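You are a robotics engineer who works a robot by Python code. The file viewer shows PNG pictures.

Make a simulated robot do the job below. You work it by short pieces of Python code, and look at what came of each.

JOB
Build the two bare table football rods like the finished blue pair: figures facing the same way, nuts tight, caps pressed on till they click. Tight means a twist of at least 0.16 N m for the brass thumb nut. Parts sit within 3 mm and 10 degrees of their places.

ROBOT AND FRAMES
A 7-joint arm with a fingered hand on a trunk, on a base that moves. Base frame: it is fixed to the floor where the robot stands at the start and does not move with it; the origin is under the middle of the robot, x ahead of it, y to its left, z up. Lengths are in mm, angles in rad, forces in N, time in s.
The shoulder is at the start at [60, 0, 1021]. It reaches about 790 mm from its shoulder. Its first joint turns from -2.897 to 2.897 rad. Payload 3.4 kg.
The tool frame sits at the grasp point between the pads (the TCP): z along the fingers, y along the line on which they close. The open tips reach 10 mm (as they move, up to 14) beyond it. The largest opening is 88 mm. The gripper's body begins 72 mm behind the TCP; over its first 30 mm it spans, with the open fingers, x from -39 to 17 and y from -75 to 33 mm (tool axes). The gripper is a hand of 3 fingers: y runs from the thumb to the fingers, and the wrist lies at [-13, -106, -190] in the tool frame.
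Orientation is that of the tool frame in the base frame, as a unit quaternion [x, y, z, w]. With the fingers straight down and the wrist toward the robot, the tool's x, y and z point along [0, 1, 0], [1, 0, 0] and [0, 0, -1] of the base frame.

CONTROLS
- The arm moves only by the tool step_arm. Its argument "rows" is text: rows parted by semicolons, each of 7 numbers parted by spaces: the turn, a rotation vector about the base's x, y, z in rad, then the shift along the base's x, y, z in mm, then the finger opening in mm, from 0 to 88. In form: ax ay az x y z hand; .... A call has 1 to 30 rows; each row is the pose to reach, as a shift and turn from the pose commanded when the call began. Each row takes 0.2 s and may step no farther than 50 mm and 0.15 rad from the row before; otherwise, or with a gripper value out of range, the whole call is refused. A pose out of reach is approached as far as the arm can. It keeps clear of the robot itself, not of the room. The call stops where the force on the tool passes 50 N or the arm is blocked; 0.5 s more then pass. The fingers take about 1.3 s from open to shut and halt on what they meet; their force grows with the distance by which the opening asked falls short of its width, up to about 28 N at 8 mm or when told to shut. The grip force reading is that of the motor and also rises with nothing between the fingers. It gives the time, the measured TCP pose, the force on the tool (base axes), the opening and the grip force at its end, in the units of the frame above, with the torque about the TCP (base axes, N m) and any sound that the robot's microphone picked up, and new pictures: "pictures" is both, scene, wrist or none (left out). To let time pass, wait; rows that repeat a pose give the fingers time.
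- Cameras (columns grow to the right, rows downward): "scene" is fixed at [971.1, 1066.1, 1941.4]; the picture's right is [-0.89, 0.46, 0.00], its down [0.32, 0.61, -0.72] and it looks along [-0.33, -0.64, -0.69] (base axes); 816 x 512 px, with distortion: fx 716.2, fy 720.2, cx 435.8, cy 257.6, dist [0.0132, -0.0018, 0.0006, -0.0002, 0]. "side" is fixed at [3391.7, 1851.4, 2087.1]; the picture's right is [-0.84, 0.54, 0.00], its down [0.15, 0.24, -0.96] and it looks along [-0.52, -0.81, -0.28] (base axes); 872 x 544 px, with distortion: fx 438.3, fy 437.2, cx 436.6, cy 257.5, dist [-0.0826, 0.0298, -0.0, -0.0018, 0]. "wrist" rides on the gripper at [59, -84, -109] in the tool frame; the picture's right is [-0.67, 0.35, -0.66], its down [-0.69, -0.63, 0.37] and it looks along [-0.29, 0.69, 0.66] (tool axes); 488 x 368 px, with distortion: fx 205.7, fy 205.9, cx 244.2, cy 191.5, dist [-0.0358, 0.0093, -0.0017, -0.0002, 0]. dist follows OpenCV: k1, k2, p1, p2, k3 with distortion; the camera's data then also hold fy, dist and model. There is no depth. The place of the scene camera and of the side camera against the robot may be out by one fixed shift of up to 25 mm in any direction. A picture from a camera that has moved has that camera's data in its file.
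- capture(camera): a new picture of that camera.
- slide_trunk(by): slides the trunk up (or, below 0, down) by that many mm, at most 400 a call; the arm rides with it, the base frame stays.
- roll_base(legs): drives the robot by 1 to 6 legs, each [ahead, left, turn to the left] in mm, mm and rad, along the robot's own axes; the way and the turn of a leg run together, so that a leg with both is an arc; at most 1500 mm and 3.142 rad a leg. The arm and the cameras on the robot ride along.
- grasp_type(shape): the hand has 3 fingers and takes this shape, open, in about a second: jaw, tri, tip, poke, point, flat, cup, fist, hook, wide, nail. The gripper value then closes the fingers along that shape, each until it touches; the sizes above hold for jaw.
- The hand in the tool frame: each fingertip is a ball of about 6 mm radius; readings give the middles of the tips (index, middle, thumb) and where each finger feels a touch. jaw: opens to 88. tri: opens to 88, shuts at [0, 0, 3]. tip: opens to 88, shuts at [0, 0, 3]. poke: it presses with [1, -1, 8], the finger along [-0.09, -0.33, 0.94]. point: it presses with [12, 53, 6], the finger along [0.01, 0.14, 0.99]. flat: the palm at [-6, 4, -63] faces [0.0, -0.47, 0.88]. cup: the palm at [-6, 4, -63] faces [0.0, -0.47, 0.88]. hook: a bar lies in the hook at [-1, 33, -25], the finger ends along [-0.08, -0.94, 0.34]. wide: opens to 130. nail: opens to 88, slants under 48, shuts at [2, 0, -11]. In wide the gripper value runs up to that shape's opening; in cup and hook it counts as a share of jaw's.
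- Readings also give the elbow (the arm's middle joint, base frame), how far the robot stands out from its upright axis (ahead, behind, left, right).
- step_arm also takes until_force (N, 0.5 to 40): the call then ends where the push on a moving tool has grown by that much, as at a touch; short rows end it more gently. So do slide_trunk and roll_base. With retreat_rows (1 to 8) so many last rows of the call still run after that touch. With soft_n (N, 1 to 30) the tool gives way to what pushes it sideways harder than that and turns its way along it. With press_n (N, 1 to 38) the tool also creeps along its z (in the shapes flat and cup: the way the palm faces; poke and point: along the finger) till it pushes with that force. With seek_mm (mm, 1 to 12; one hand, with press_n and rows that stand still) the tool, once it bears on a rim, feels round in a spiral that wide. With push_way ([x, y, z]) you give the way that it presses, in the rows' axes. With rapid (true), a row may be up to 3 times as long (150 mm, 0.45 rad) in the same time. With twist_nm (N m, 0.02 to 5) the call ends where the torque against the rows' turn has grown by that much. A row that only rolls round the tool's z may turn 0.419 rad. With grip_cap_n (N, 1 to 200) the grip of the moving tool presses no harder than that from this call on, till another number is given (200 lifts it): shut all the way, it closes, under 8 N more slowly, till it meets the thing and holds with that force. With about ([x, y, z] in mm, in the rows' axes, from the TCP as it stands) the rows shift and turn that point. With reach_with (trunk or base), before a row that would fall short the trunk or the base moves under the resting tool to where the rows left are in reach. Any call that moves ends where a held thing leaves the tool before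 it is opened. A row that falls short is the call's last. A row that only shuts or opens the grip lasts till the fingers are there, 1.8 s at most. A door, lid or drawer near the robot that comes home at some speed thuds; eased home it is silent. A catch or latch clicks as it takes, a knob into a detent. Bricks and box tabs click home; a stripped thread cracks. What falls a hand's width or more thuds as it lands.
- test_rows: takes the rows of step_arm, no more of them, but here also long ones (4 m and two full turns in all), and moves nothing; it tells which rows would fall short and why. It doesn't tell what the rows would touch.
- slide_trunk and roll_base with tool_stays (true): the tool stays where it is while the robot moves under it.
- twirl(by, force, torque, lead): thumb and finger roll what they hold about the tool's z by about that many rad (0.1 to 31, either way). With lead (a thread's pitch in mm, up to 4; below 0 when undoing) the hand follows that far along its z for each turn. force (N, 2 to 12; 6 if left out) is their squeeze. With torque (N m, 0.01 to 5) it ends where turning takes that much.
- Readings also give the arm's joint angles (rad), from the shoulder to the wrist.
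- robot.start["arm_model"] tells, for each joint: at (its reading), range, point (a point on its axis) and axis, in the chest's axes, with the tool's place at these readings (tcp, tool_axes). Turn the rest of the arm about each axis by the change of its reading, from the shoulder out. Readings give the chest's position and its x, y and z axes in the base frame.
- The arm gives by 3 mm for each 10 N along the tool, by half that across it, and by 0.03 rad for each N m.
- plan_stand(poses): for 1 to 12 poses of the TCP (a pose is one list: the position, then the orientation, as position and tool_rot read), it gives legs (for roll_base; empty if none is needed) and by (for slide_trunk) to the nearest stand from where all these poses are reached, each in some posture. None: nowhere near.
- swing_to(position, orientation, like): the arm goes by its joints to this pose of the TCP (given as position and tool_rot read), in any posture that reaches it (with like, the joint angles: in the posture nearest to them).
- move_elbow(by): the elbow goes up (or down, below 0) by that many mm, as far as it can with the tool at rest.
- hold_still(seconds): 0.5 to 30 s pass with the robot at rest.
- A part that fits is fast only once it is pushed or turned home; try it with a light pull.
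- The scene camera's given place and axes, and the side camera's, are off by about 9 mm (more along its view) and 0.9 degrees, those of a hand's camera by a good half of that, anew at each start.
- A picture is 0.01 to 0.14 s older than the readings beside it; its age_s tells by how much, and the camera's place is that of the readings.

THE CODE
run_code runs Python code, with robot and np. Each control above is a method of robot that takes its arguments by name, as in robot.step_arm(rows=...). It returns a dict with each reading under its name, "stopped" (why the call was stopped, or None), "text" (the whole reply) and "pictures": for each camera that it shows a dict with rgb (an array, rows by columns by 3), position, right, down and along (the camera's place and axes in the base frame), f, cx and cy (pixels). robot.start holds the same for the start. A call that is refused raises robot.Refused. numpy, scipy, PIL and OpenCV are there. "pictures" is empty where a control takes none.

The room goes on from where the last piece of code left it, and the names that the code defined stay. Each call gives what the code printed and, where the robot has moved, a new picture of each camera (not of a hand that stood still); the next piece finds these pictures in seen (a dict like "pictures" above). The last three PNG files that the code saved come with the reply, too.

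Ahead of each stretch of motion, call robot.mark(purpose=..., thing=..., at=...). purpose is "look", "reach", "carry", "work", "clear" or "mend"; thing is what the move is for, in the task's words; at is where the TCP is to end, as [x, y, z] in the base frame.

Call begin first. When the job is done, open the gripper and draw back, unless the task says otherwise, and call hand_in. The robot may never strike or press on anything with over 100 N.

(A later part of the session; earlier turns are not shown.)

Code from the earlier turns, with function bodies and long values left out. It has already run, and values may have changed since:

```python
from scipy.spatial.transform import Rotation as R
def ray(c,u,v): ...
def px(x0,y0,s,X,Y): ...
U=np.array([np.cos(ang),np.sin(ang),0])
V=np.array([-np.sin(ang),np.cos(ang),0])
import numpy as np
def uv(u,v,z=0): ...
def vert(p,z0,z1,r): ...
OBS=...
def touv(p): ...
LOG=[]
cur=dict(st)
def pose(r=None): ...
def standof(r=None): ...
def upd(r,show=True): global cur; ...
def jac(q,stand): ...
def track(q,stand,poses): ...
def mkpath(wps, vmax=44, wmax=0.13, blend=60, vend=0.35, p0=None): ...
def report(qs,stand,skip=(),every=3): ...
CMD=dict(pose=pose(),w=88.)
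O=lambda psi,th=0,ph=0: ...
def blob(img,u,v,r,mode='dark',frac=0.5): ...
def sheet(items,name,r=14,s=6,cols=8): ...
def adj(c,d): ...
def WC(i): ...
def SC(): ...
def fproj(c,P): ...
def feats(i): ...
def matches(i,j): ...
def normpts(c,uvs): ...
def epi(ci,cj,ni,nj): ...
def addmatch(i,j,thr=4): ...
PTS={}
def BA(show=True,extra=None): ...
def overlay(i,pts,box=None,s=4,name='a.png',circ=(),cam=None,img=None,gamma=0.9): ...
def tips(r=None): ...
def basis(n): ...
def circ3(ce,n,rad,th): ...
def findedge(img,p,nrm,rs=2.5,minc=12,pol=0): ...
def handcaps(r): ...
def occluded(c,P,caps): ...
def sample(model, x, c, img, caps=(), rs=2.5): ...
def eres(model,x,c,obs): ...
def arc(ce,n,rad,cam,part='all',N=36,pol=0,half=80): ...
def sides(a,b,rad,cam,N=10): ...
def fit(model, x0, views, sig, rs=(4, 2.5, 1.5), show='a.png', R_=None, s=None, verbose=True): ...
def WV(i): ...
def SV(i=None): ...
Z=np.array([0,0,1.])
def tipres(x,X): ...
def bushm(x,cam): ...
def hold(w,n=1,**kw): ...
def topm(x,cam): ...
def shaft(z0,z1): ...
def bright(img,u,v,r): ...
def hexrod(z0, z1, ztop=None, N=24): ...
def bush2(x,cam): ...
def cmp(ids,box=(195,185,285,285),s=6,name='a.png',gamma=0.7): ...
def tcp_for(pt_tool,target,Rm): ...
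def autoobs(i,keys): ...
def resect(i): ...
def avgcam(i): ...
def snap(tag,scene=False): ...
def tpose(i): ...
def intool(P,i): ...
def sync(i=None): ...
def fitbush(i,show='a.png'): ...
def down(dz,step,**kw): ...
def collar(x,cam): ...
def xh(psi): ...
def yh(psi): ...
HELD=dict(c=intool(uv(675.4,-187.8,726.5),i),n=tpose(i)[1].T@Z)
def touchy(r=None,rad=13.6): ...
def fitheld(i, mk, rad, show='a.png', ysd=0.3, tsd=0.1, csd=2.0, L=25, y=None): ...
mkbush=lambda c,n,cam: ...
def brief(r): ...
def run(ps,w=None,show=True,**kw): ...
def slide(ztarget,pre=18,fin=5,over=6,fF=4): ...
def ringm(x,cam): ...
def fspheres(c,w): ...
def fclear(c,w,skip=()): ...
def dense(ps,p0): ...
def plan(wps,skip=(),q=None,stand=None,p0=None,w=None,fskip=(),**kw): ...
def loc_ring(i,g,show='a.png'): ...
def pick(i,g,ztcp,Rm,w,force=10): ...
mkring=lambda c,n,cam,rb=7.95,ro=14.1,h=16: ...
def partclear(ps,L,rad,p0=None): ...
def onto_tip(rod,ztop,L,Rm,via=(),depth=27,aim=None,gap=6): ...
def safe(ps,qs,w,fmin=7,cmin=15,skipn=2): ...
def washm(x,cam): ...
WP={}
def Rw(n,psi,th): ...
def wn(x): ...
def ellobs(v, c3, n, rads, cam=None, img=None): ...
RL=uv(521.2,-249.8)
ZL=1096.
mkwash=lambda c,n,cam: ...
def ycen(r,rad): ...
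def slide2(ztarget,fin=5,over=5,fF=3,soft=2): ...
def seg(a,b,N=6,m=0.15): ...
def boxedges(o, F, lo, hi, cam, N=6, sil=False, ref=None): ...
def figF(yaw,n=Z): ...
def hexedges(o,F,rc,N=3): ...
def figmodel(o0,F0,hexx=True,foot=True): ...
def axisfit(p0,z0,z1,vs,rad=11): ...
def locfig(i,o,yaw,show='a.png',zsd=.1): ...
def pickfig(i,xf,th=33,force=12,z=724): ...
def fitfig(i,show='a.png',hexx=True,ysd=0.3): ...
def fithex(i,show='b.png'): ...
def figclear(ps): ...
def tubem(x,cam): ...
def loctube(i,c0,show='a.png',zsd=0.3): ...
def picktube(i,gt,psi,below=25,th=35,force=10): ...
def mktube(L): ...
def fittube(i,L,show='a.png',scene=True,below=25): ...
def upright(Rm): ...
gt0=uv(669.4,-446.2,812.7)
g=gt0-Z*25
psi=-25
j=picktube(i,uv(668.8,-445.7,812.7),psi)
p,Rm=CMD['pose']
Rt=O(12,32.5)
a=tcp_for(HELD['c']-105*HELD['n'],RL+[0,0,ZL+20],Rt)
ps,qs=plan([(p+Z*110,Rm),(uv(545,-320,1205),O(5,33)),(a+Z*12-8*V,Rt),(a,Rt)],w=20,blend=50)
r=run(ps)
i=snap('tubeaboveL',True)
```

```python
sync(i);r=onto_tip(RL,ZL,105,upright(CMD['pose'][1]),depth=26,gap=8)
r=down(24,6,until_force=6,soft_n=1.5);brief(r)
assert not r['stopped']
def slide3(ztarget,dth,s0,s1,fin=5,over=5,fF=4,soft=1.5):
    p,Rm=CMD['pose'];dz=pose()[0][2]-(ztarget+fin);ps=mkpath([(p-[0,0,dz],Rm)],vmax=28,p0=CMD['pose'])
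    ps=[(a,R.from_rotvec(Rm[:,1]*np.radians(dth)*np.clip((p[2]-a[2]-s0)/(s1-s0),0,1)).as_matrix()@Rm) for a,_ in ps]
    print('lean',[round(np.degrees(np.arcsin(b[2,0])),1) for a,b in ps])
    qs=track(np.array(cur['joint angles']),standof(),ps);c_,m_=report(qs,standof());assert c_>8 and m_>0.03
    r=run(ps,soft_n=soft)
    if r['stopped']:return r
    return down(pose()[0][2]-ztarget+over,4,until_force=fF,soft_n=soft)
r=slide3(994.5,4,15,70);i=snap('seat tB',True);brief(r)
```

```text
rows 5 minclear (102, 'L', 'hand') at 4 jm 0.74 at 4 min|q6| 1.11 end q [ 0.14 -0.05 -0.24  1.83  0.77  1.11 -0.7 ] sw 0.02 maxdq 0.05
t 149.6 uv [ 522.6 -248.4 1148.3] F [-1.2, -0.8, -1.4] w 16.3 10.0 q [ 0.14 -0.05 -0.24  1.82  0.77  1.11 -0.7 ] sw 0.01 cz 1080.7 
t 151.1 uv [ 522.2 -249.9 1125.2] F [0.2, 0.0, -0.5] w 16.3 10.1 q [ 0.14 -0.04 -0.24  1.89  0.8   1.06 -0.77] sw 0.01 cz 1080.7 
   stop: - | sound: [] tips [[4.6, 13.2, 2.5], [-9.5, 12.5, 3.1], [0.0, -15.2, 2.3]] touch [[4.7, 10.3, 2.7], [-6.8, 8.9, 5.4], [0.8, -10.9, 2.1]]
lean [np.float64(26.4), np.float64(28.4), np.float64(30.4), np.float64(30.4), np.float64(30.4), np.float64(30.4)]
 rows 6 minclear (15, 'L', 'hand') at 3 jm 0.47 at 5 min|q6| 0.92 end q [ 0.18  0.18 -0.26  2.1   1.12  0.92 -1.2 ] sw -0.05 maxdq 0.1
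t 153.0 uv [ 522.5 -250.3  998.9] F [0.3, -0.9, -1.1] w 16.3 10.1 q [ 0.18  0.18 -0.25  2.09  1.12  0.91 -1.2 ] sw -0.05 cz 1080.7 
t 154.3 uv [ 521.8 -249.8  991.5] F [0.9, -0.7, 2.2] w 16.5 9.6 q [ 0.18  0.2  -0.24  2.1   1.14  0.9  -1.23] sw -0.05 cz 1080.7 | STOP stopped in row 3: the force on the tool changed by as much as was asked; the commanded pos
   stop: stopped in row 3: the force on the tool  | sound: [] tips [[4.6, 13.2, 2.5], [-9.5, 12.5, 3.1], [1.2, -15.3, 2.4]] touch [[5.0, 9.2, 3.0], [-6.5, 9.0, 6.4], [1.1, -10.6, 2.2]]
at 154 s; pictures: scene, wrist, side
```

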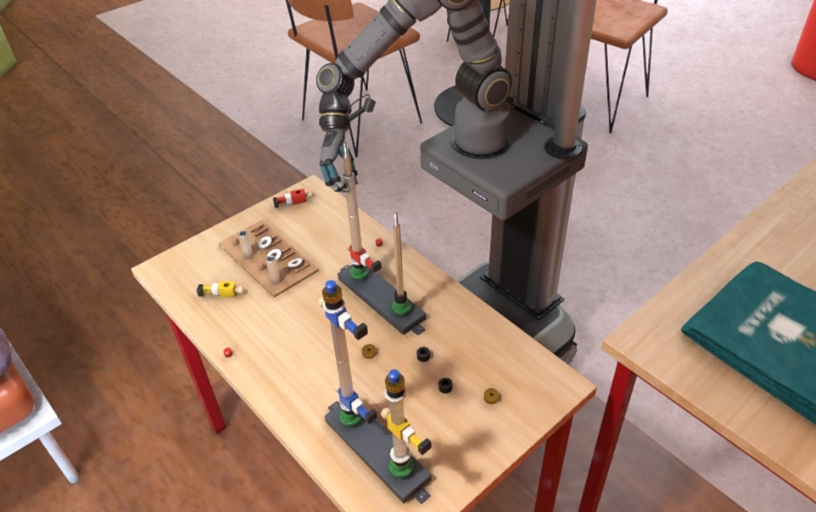

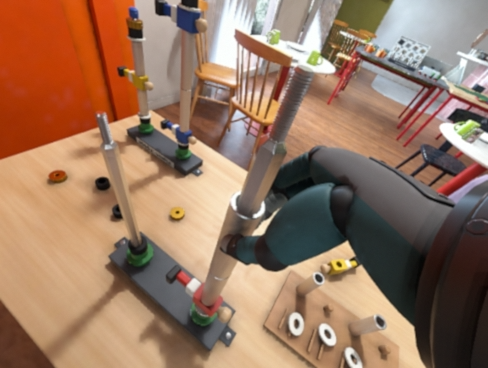

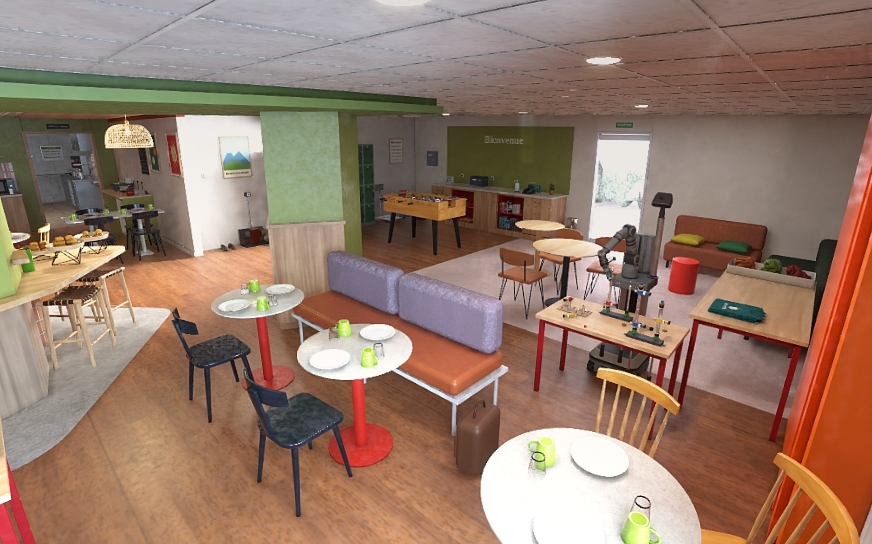

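```python
print([(k,l['tag']) for k,l in enumerate(LOG) if k>24])
def onplane(i,u,v,xt):
    p,Rm=tpose(i);o,d=ray(SC(),u,v);o=(o-p)@Rm;d=d@Rm;return (o+d*(xt-o[0])/d[0]).round(0)
for nm,a,xt in [('iMCP',(122,240),8),('iPIP',(92,337),4),('iDIP',(72,390),2),('itip',(63,418),0),('mPIP',(122,345),-10),('mDIP',(183,360),-8),('mtip',(212,330),-7),('tbase',(248,210),5),('tMP',(283,322),2),('tIP',(310,402),0),('ttip',(320,448),0)]:
    print(nm,onplane(26,*px(225,150,7,*a),xt))
def wash3(x,cam):
    n=np.array([x[3],x[4],1.]);n/=np.linalg.norm(n);c=x[:3]
    return [arc(c,n,18.0,cam,'far',N=40,half=88),arc(c-n*x[5],n,18.0,cam,'near',N=36,half=70),arc(c,n,7.85,cam,'near',N=24,half=80)]
tg={l['tag']:k for k,l in enumerate(LOG)}
ims=[]
for k,vs in dict(wA=[3,tg['abovetB'],tg['seat w L'],tg['abover1'],tg['seat tD']],wB=[3,26,27,29,tg['abovetB']],wC=[3,26,27,29,tg['abovetB']]).items():
    x,_=fit(wash3,np.r_[PTS[k],WP[k][3:5],4],[WV(v) for v in vs]+[SV()],[1.5,1.5,1.5,.1,.1,.5],show=k+'.png',rs=(2.5,1.5));WP[k]=x
    n=np.r_[x[3:5],1];print(k,touv(x[:3]),'slope u,v',round(n@U,2),round(n@V,2),'tilt',round(np.degrees(np.arctan(np.hypot(*x[3:5]))),1),'th',x[5].round(1),'lowest',round(x[2]-x[5]*0.95-18*np.sin(np.arctan(np.hypot(*x[3:5]))),1))
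```

```text
[(25, 'seat b L'), (26, 'abovewD'), (27, 'atwD'), (28, 'gripwD'), (29, 'liftwD'), (30, 'aboveL'), (31, 'wshoulder'), (32, 'seat w L'), (33, 'abover1'), (34, 'gripfig'), (35, 'figaboveL'), (36, 'figshoulder'), (37, 'seat r1'), (38, 'abovetD'), (39, 'griptube'), (40, 'lifttD'), (41, 'tubeaboveL'), (42, 'seat tD'), (43, 'abovetB'), (44, 'griptube'), (45, 'tubeaboveL'), (46, 'seat tB')]
iMCP [  8.  25. -66.]
iPIP [  4.  37. -30.]
iDIP [ 2. 45. -9.]
itip [-0. 49.  1.]
mPIP [-10.  32. -26.]
mDIP [ -8.   8. -23.]
mtip [ -7.  -3. -36.]
tbase [  5. -20. -82.]
tMP [  2. -34. -43.]
tIP [  0. -44. -16.]
ttip [  0. -48.   0.]
 fit rms [1.25, 0.37, 0.3, 0.67, 0.42, 0.22] sd [0.15 0.09 0.18 0.01 0.01 0.3 ]
wA [ 603.8 -399.   719.3] slope u,v 0.05 -0.4 tilt 22.1 th 2.9 lowest 709.8
 fit rms [1.28, 1.28, 1.22, 0.33, 0.45, 0.28] sd [0.09 0.07 0.21 0.01 0.01 0.22]
wB [ 624.3 -457.7  717.4] slope u,v 0.29 -0.07 tilt 16.6 th 2.7 lowest 709.7
 fit rms [1.51, 0.54, 1.63, 0.4, 0.62, 0.36] sd [0.11 0.08 0.27 0.01 0.01 0.24]
wC [ 615.6 -511.8  718.7] slope u,v 0.34 -0.2 tilt 21.4 th 3.2 lowest 709.1
at 154 s; pictures: wA.png, wB.png, wC.png
```

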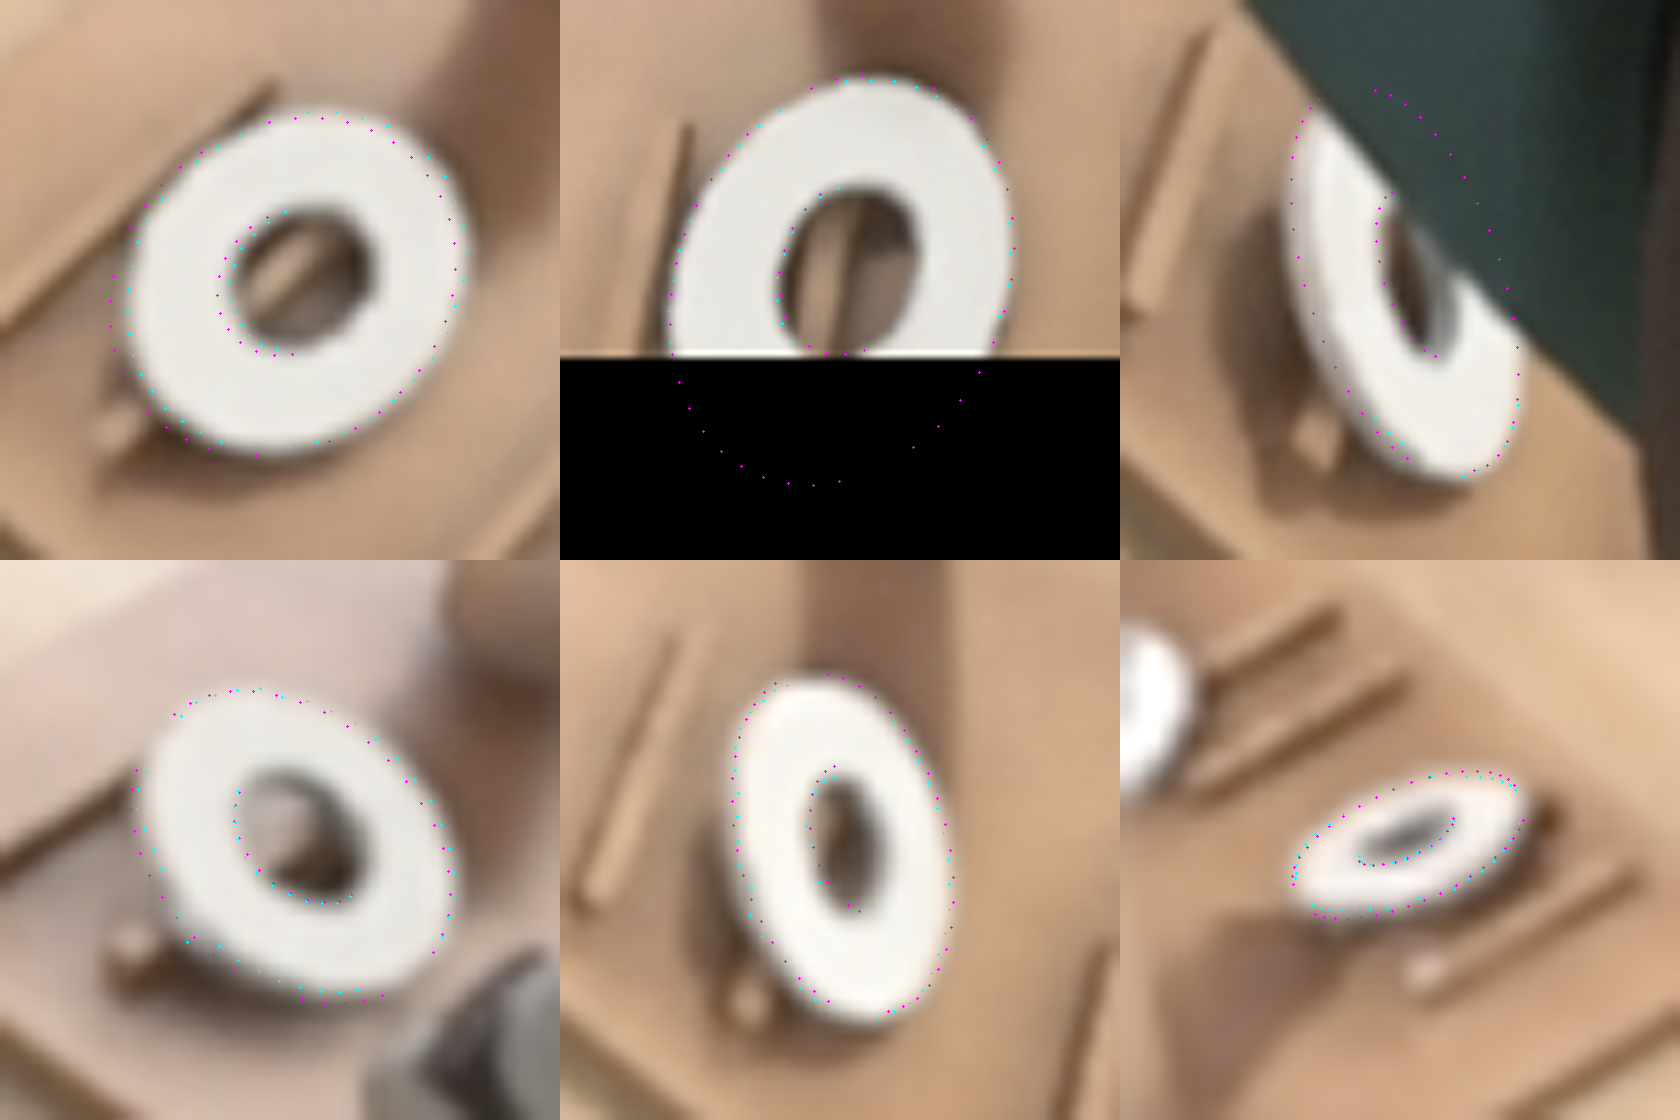

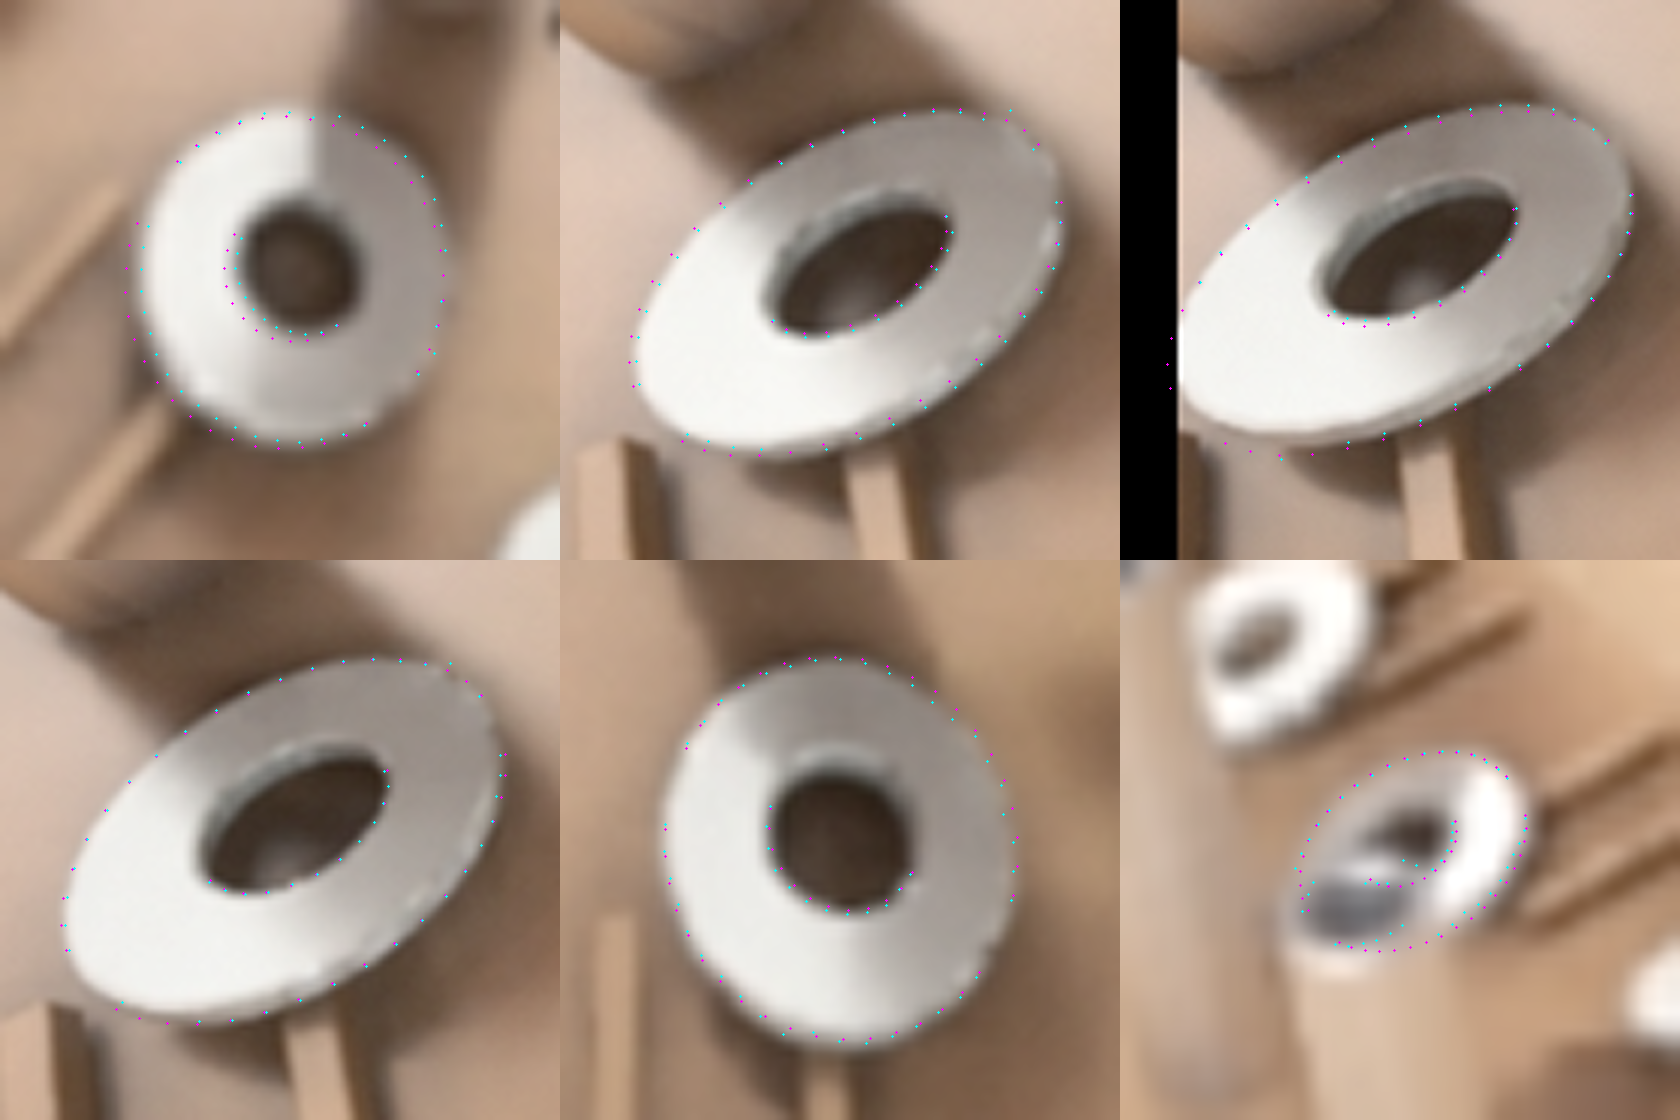

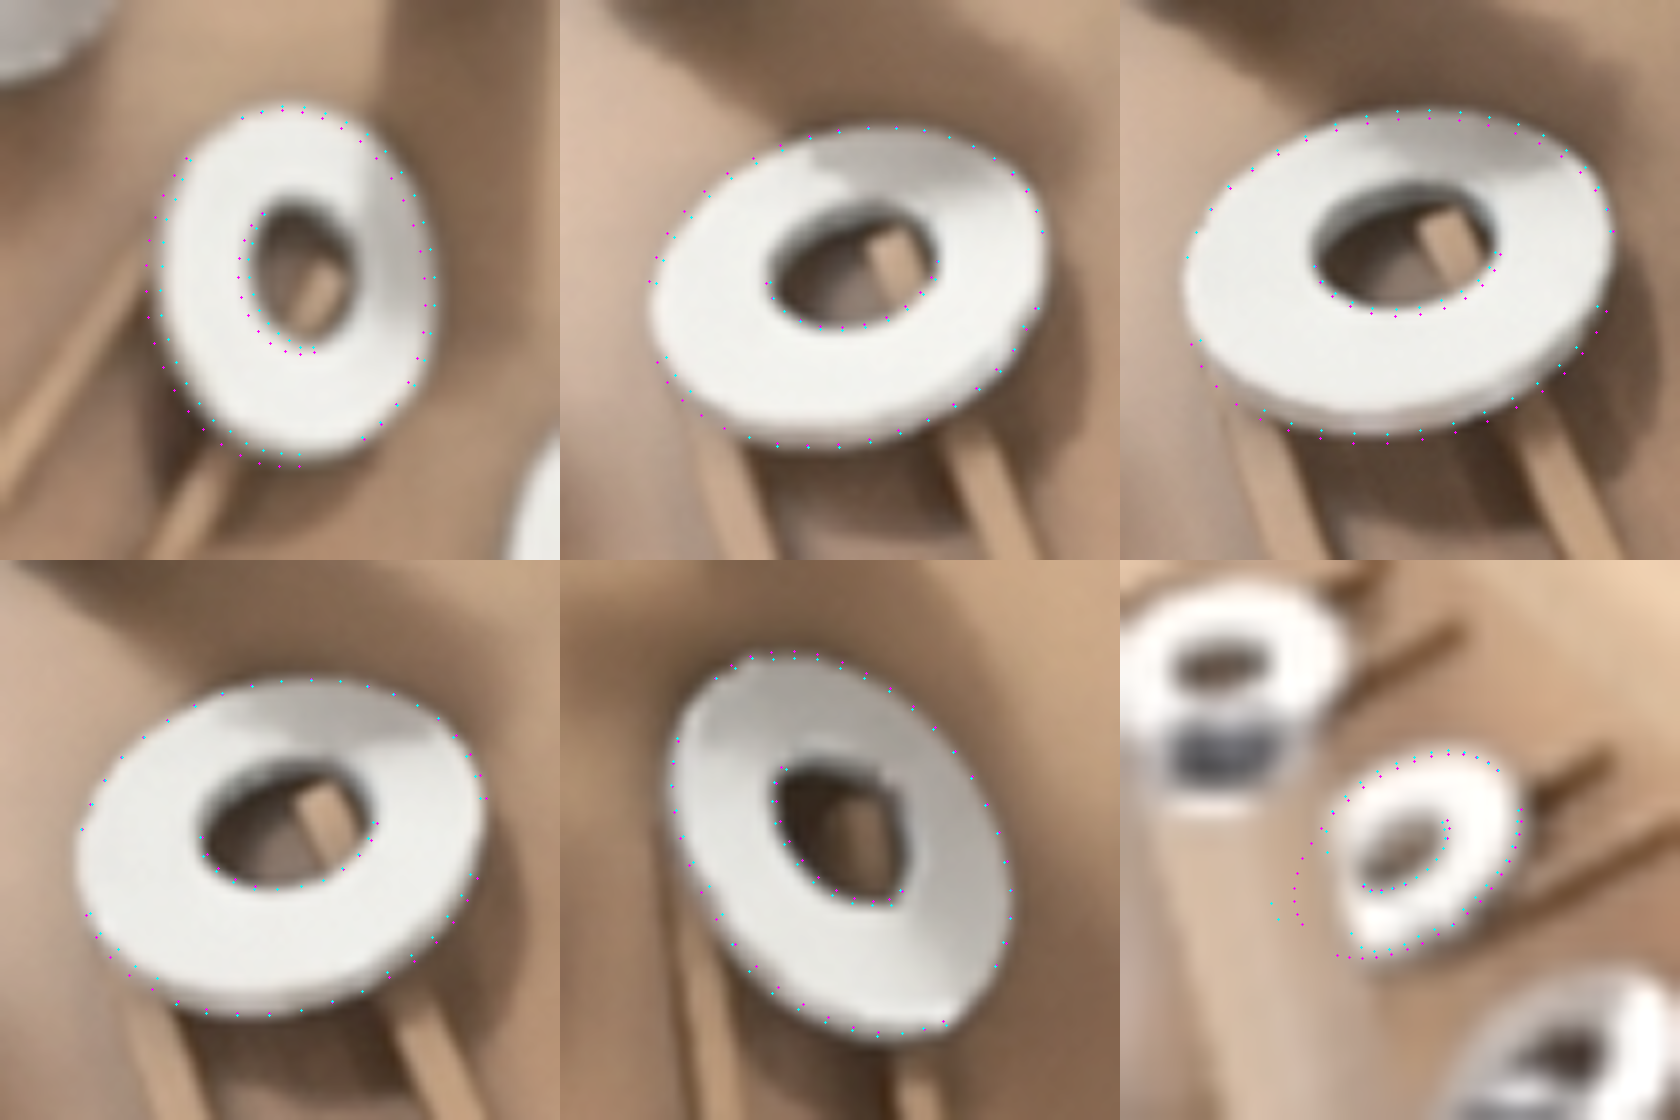

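```python
OBS['Ltube']=vert(RL,800,1010,11)
def wgrasp(x,psi,th,up=1.0):
    n=wn(x);Rg=Rw(n,psi,th);c=x[:3]-1.5*n+up*n;return c-Rg@[0,-1.2,3],Rg,n
sync(46);p,Rm=CMD['pose'];g,Rg,nA=wgrasp(WP['wA'],-15,20)
ps,qs=plan([(p-50*xh(12)+[0,0,-4],O(10,32)),(uv(575,-385,830),O(-5,37)),(g+Z*42-10*U,Rg)],w=50,blend=40)
ps2,qs2=plan([(g+Z*15,Rg),(g,Rg)],q=qs[-1],p0=ps[-1],w=44)
safe(ps,qs,44,skipn=1)
robot.mark(purpose='clear',thing='second long spacer tube',at=list(p-50*xh(12)))
r=hold(44)
robot.mark(purpose='reach',thing='second white washer',at=list(g))
r=run(ps,w=list(np.clip(np.linspace(35,56,len(ps)),44,56)))
r=upd(robot.grasp_type(shape='tip'));print(r['fingertips'],r['width'])
i=snap('abovewA',True)
def locw(i,x0,show='a.png',sig=(1.5,1.5,.3,.04,.04,.1)):
    x,_=fit(wash3,np.r_[x0[:5],3],[WV(i)],sig,show=show,rs=(2.5,1.5));n=np.r_[x[3:5],1];print(touv(x[:3]),'slope',round(n@U,2),round(n@V,2),'tcp',touv(tpose(i)[0]));return x
xw=locw(i,WP['wA'])
```

```text
rows 9 minclear (38, 'L', 'hand') at 0 jm 0.52 at 0 min|q6| 0.89 end q [ 0.48  1.14 -0.23  1.47  1.57  0.89 -1.29] sw -0.22 maxdq 0.14
   fingers (14, 'Ltube') at 0 [20, 44, 61, 78, 93, 59, 34, 23, 22]
 rows 3 minclear (47, 'tC', 'hand') at 2 jm 0.76 at 2 min|q6| 0.87 end q [ 0.49  1.3  -0.21  1.32  1.59  0.87 -1.3 ] sw -0.22 maxdq 0.07
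   fingers (16, 'tA') at 1 [20, 16, 16]
t 155.8 uv [ 521.4 -249.5  991.2] F [-0.7, -0.4, 0.6] w 43.0 0.0 q [ 0.18  0.2  -0.24  2.1   1.14  0.9  -1.23] sw -0.05 cz 1080.7 
t 158.8 uv [ 594.9 -400.7  763.4] F [-1.4, 0.3, 0.3] w 54.9 0.0 q [ 0.5   1.14 -0.19  1.48  1.55  0.87 -1.3 ] sw -0.19 cz 1080.7 
t 159.7 stop None uv [ 594.8 -400.6  763.5] F [0.6, 0.6, -0.4] w 86.6 0.0 q [ 0.5   1.14 -0.19  1.48  1.55  0.87 -1.3 ] sw -0.19 cz 1080.7
[[1.1, 48.8, 2.3], [-8.0, -3.2, -35.9], [-0.2, -50.3, 1.5]] 86.6
 fit rms [0.39] sd [0.22 0.18 0.3  0.02 0.03 0.1 ]
[ 604.  -400.   719.3] slope 0.07 -0.43 tcp [ 594.1 -401.   763.6]
at 160 s; pictures: scene, wrist, side, a.png
```

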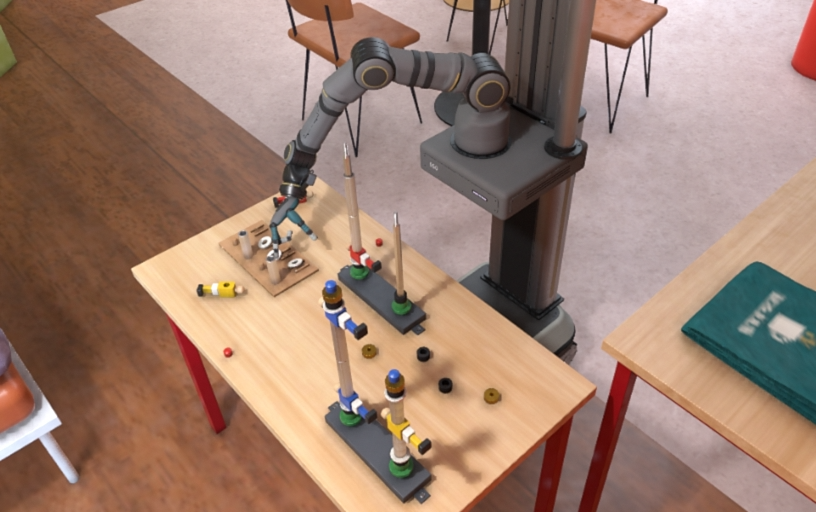

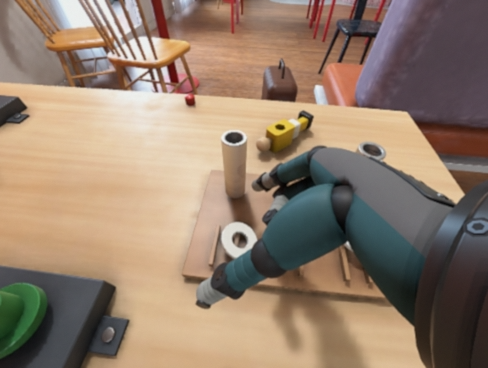

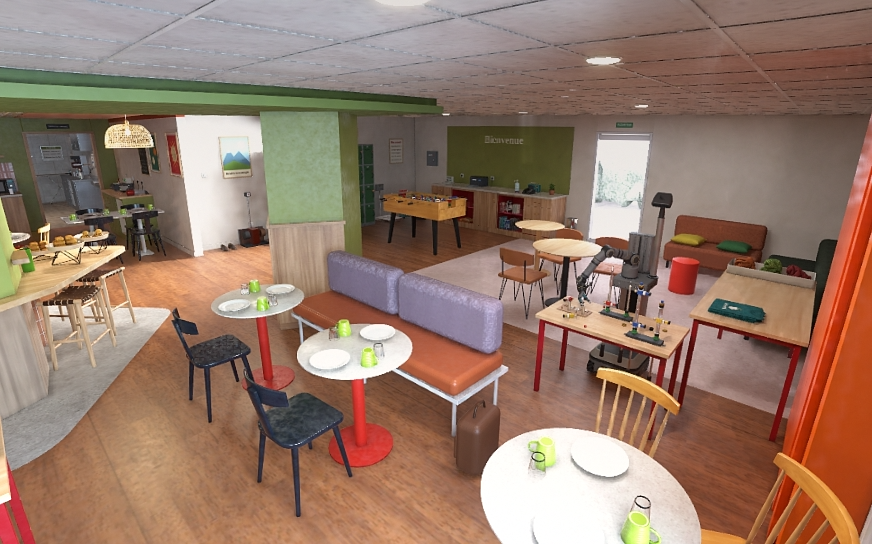

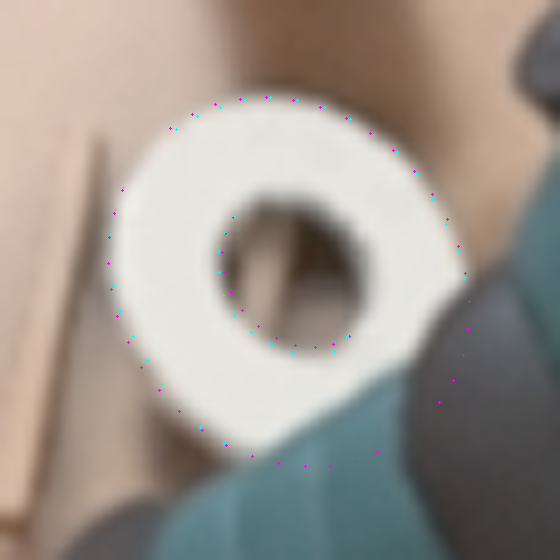

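```python
xw=(xw+WP['wA'])/2;g,Rg,nA=wgrasp(xw,-15,20);sync(i)
ps=mkpath([(g+Z*16,Rg),(g,Rg)],vmax=16,blend=12,p0=CMD['pose']);print(len(ps))
r=run(ps,w=[max(44,w) for w in np.linspace(62,14,len(ps))]);i=snap('atwA');print(r['fingertips'],r.get('touch'),[touv(t) for t in tips()])
xw2=locw(i,xw);print('mid in tool',intool(xw2[:3]-1.5*wn(xw2),i).round(1),'normal',(tpose(i)[1].T@wn(xw2)).round(2))
```

```text
5
t 161.3 uv [ 605.7 -401.1  721.9] F [0.3, 0.5, 2.4] w 42.5 0.1 q [ 0.5   1.31 -0.2   1.31  1.58  0.87 -1.27] sw -0.21 cz 1081.7 
[[1.4, 24.6, 3.2], [-7.9, -2.6, -39.9], [0.0, -28.9, 3.4]] [[-3.8, 27.7, 9.5], None, None] [array([ 629.7, -404.4,  716.5]), array([ 598.6, -432.5,  746.9]), array([ 578.3, -391.4,  724. ])]
 fit rms [0.23] sd [0.19 0.16 0.29 0.02 0.02 0.1 ]
[ 603.4 -399.7  719.3] slope 0.01 -0.43 tcp [ 605.5 -401.6  721.6]
mid in tool [-1.2 -2.1  4.3] normal [ 0.32 -0.03 -0.95]
at 161 s; pictures: scene, wrist, side, a.png
```

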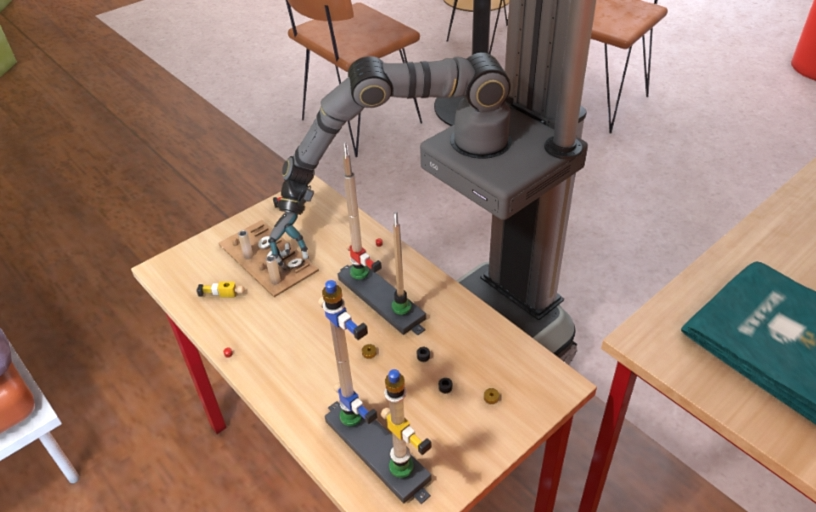

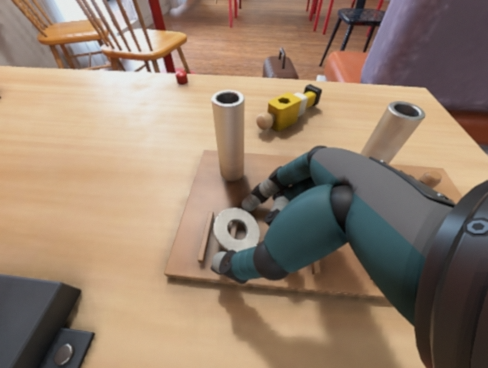

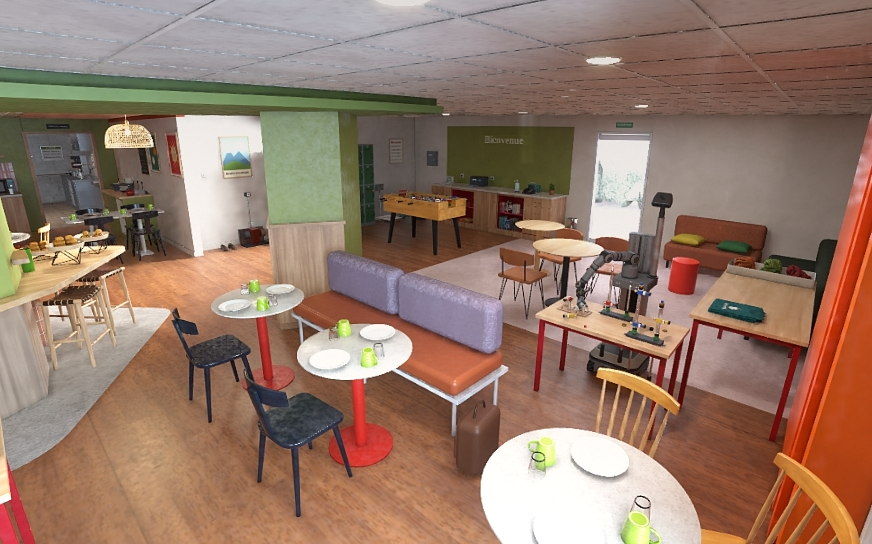

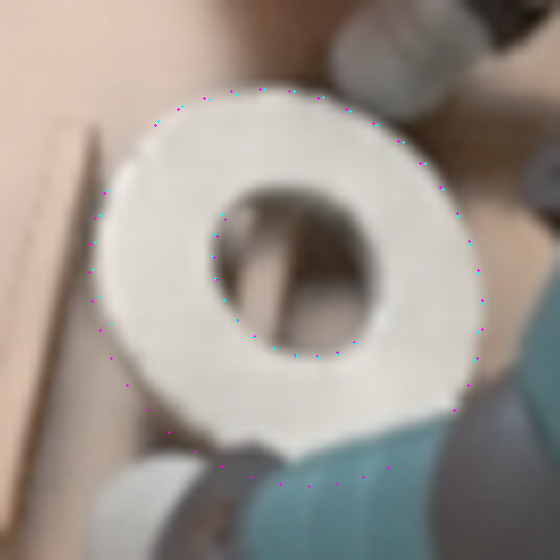

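```python
r=hold(0,grip_cap_n=7);print(r['fingertips'],r.get('touch'));j=snap('gripwA')
HELD.clear();HELD.update(c=intool(xw2[:3],i),n=tpose(i)[1].T@wn(xw2))
mkwash=lambda c,n,cam:[arc(c,n,18.0,cam,'far',N=44,half=88),arc(c-n*3,n,18.0,cam,'near',N=36,half=85),arc(c,n,7.85,cam,'near',N=24,half=80),arc(c-n*3,n,7.85,cam,'far',N=16,half=50)]
fitheld(j,mkwash,18,L=3,y=-2,ysd=3)
```

```text
t 162.6 uv [ 605.6 -401.5  721.8] F [0.7, 0.0, 3.0] w 27.5 4.2 q [ 0.49  1.31 -0.2   1.31  1.58  0.87 -1.27] sw -0.22 cz 1081.6 
[[1.1, 17.5, 2.9], [-7.9, -2.8, -43.1], [1.9, -20.2, 1.4]] [[1.1, 11.8, 3.6], None, [-2.0, -19.8, 5.7]]
ytouch -2 top [ 602.9 -399.2  718.3] bottom [ 602.8 -398.3  715.5] tool [-0.81 -2.57  4.14] lean [25.2 -2.7] tcp [ 605.4 -402.   721.5]
at 163 s; pictures: scene, wrist, side, a.png
```

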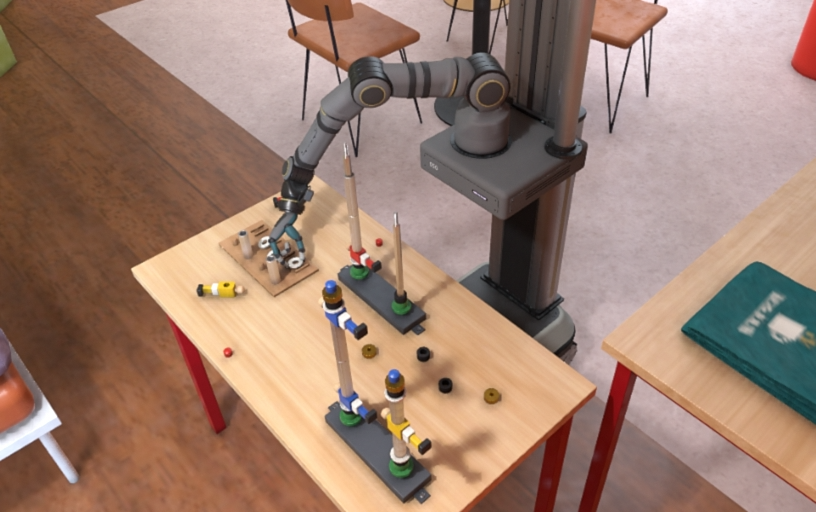

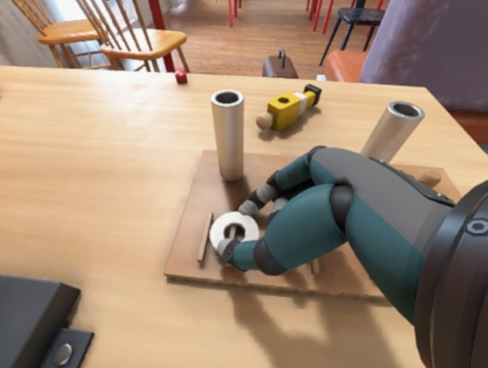

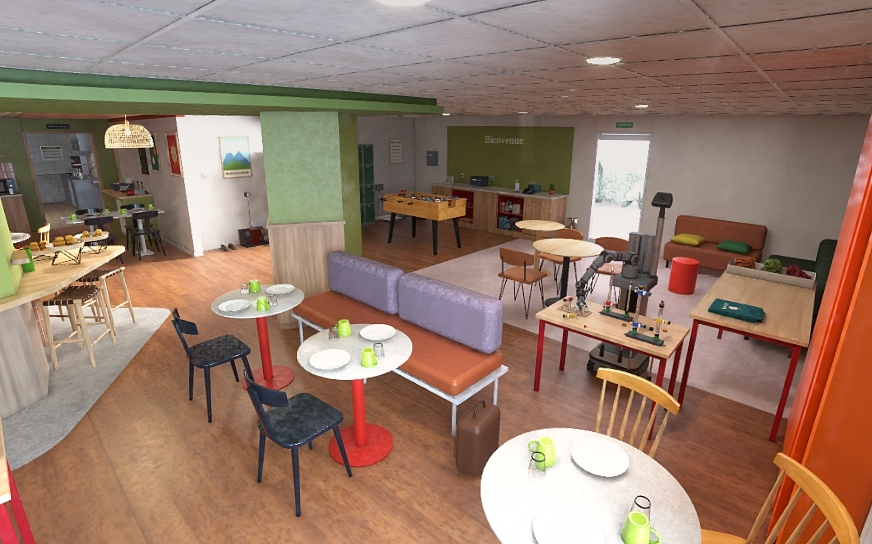

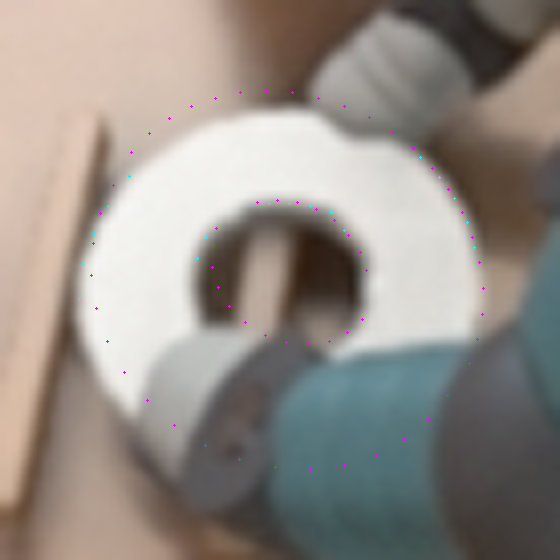

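```python
robot.mark(purpose='mend',thing='second white washer',at=list(pose()[0]))
r=hold(44);i=snap('reopen',True);print(r['fingertips'],r.get('touch'),[touv(t) for t in tips()])
best=None
for n0 in ([0,0],-0.4*V[:2],-0.3*V[:2]-0.2*U[:2]):
  for dc in (0,-3*U,3*V-3*U):
    x,ob=fit(wash3,np.r_[xw2[:3]+dc,n0,3],[WV(i),SV(i)],[3,3,1.5,.2,.2,.1],show=None,verbose=False,rs=(4,2.5,1.5))
    sc_=np.sum(np.exp(-(eres(wash3,x,WC(i),ob[0])/0.4)**2))
    if best is None or sc_>best[0]:best=(sc_,x)
xw3,_=fit(wash3,best[1],[WV(i),SV(i)],[3,3,1.5,.2,.2,.1],rs=(1.5,));n=np.r_[xw3[3:5],1]
print(touv(xw3[:3]),n@U,n@V,'mid in tool',intool(xw3[:3]-1.5*wn(xw3),i).round(1),'normal',(tpose(i)[1].T@wn(xw3)).round(2))
```

```text
t 164.0 uv [ 605.3 -401.4  721.9] F [-0.9, 0.4, 3.1] w 42.7 0.1 q [ 0.5   1.3  -0.2   1.31  1.58  0.87 -1.28] sw -0.21 cz 1081.6 
[[-0.1, 27.1, 4.0], [-8.5, -3.4, -40.6], [0.6, -29.8, 1.8]] [[-3.8, 28.5, 8.9], None, None] [array([ 631.3, -405.9,  714.6]), array([ 597.1, -433.5,  747.2]), array([ 577.2, -392.1,  725.7])]
 fit rms [0.24, 0.24] sd [0.22 0.17 0.35 0.03 0.02 0.1 ]
[ 595.8 -396.6  719.6] -0.05265904601775607 -0.0590838597091287 mid in tool [-1.5 -9.8  5.6] normal [ 0.59 -0.19 -0.78]
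at 164 s; pictures: scene, wrist, side, a.png
```

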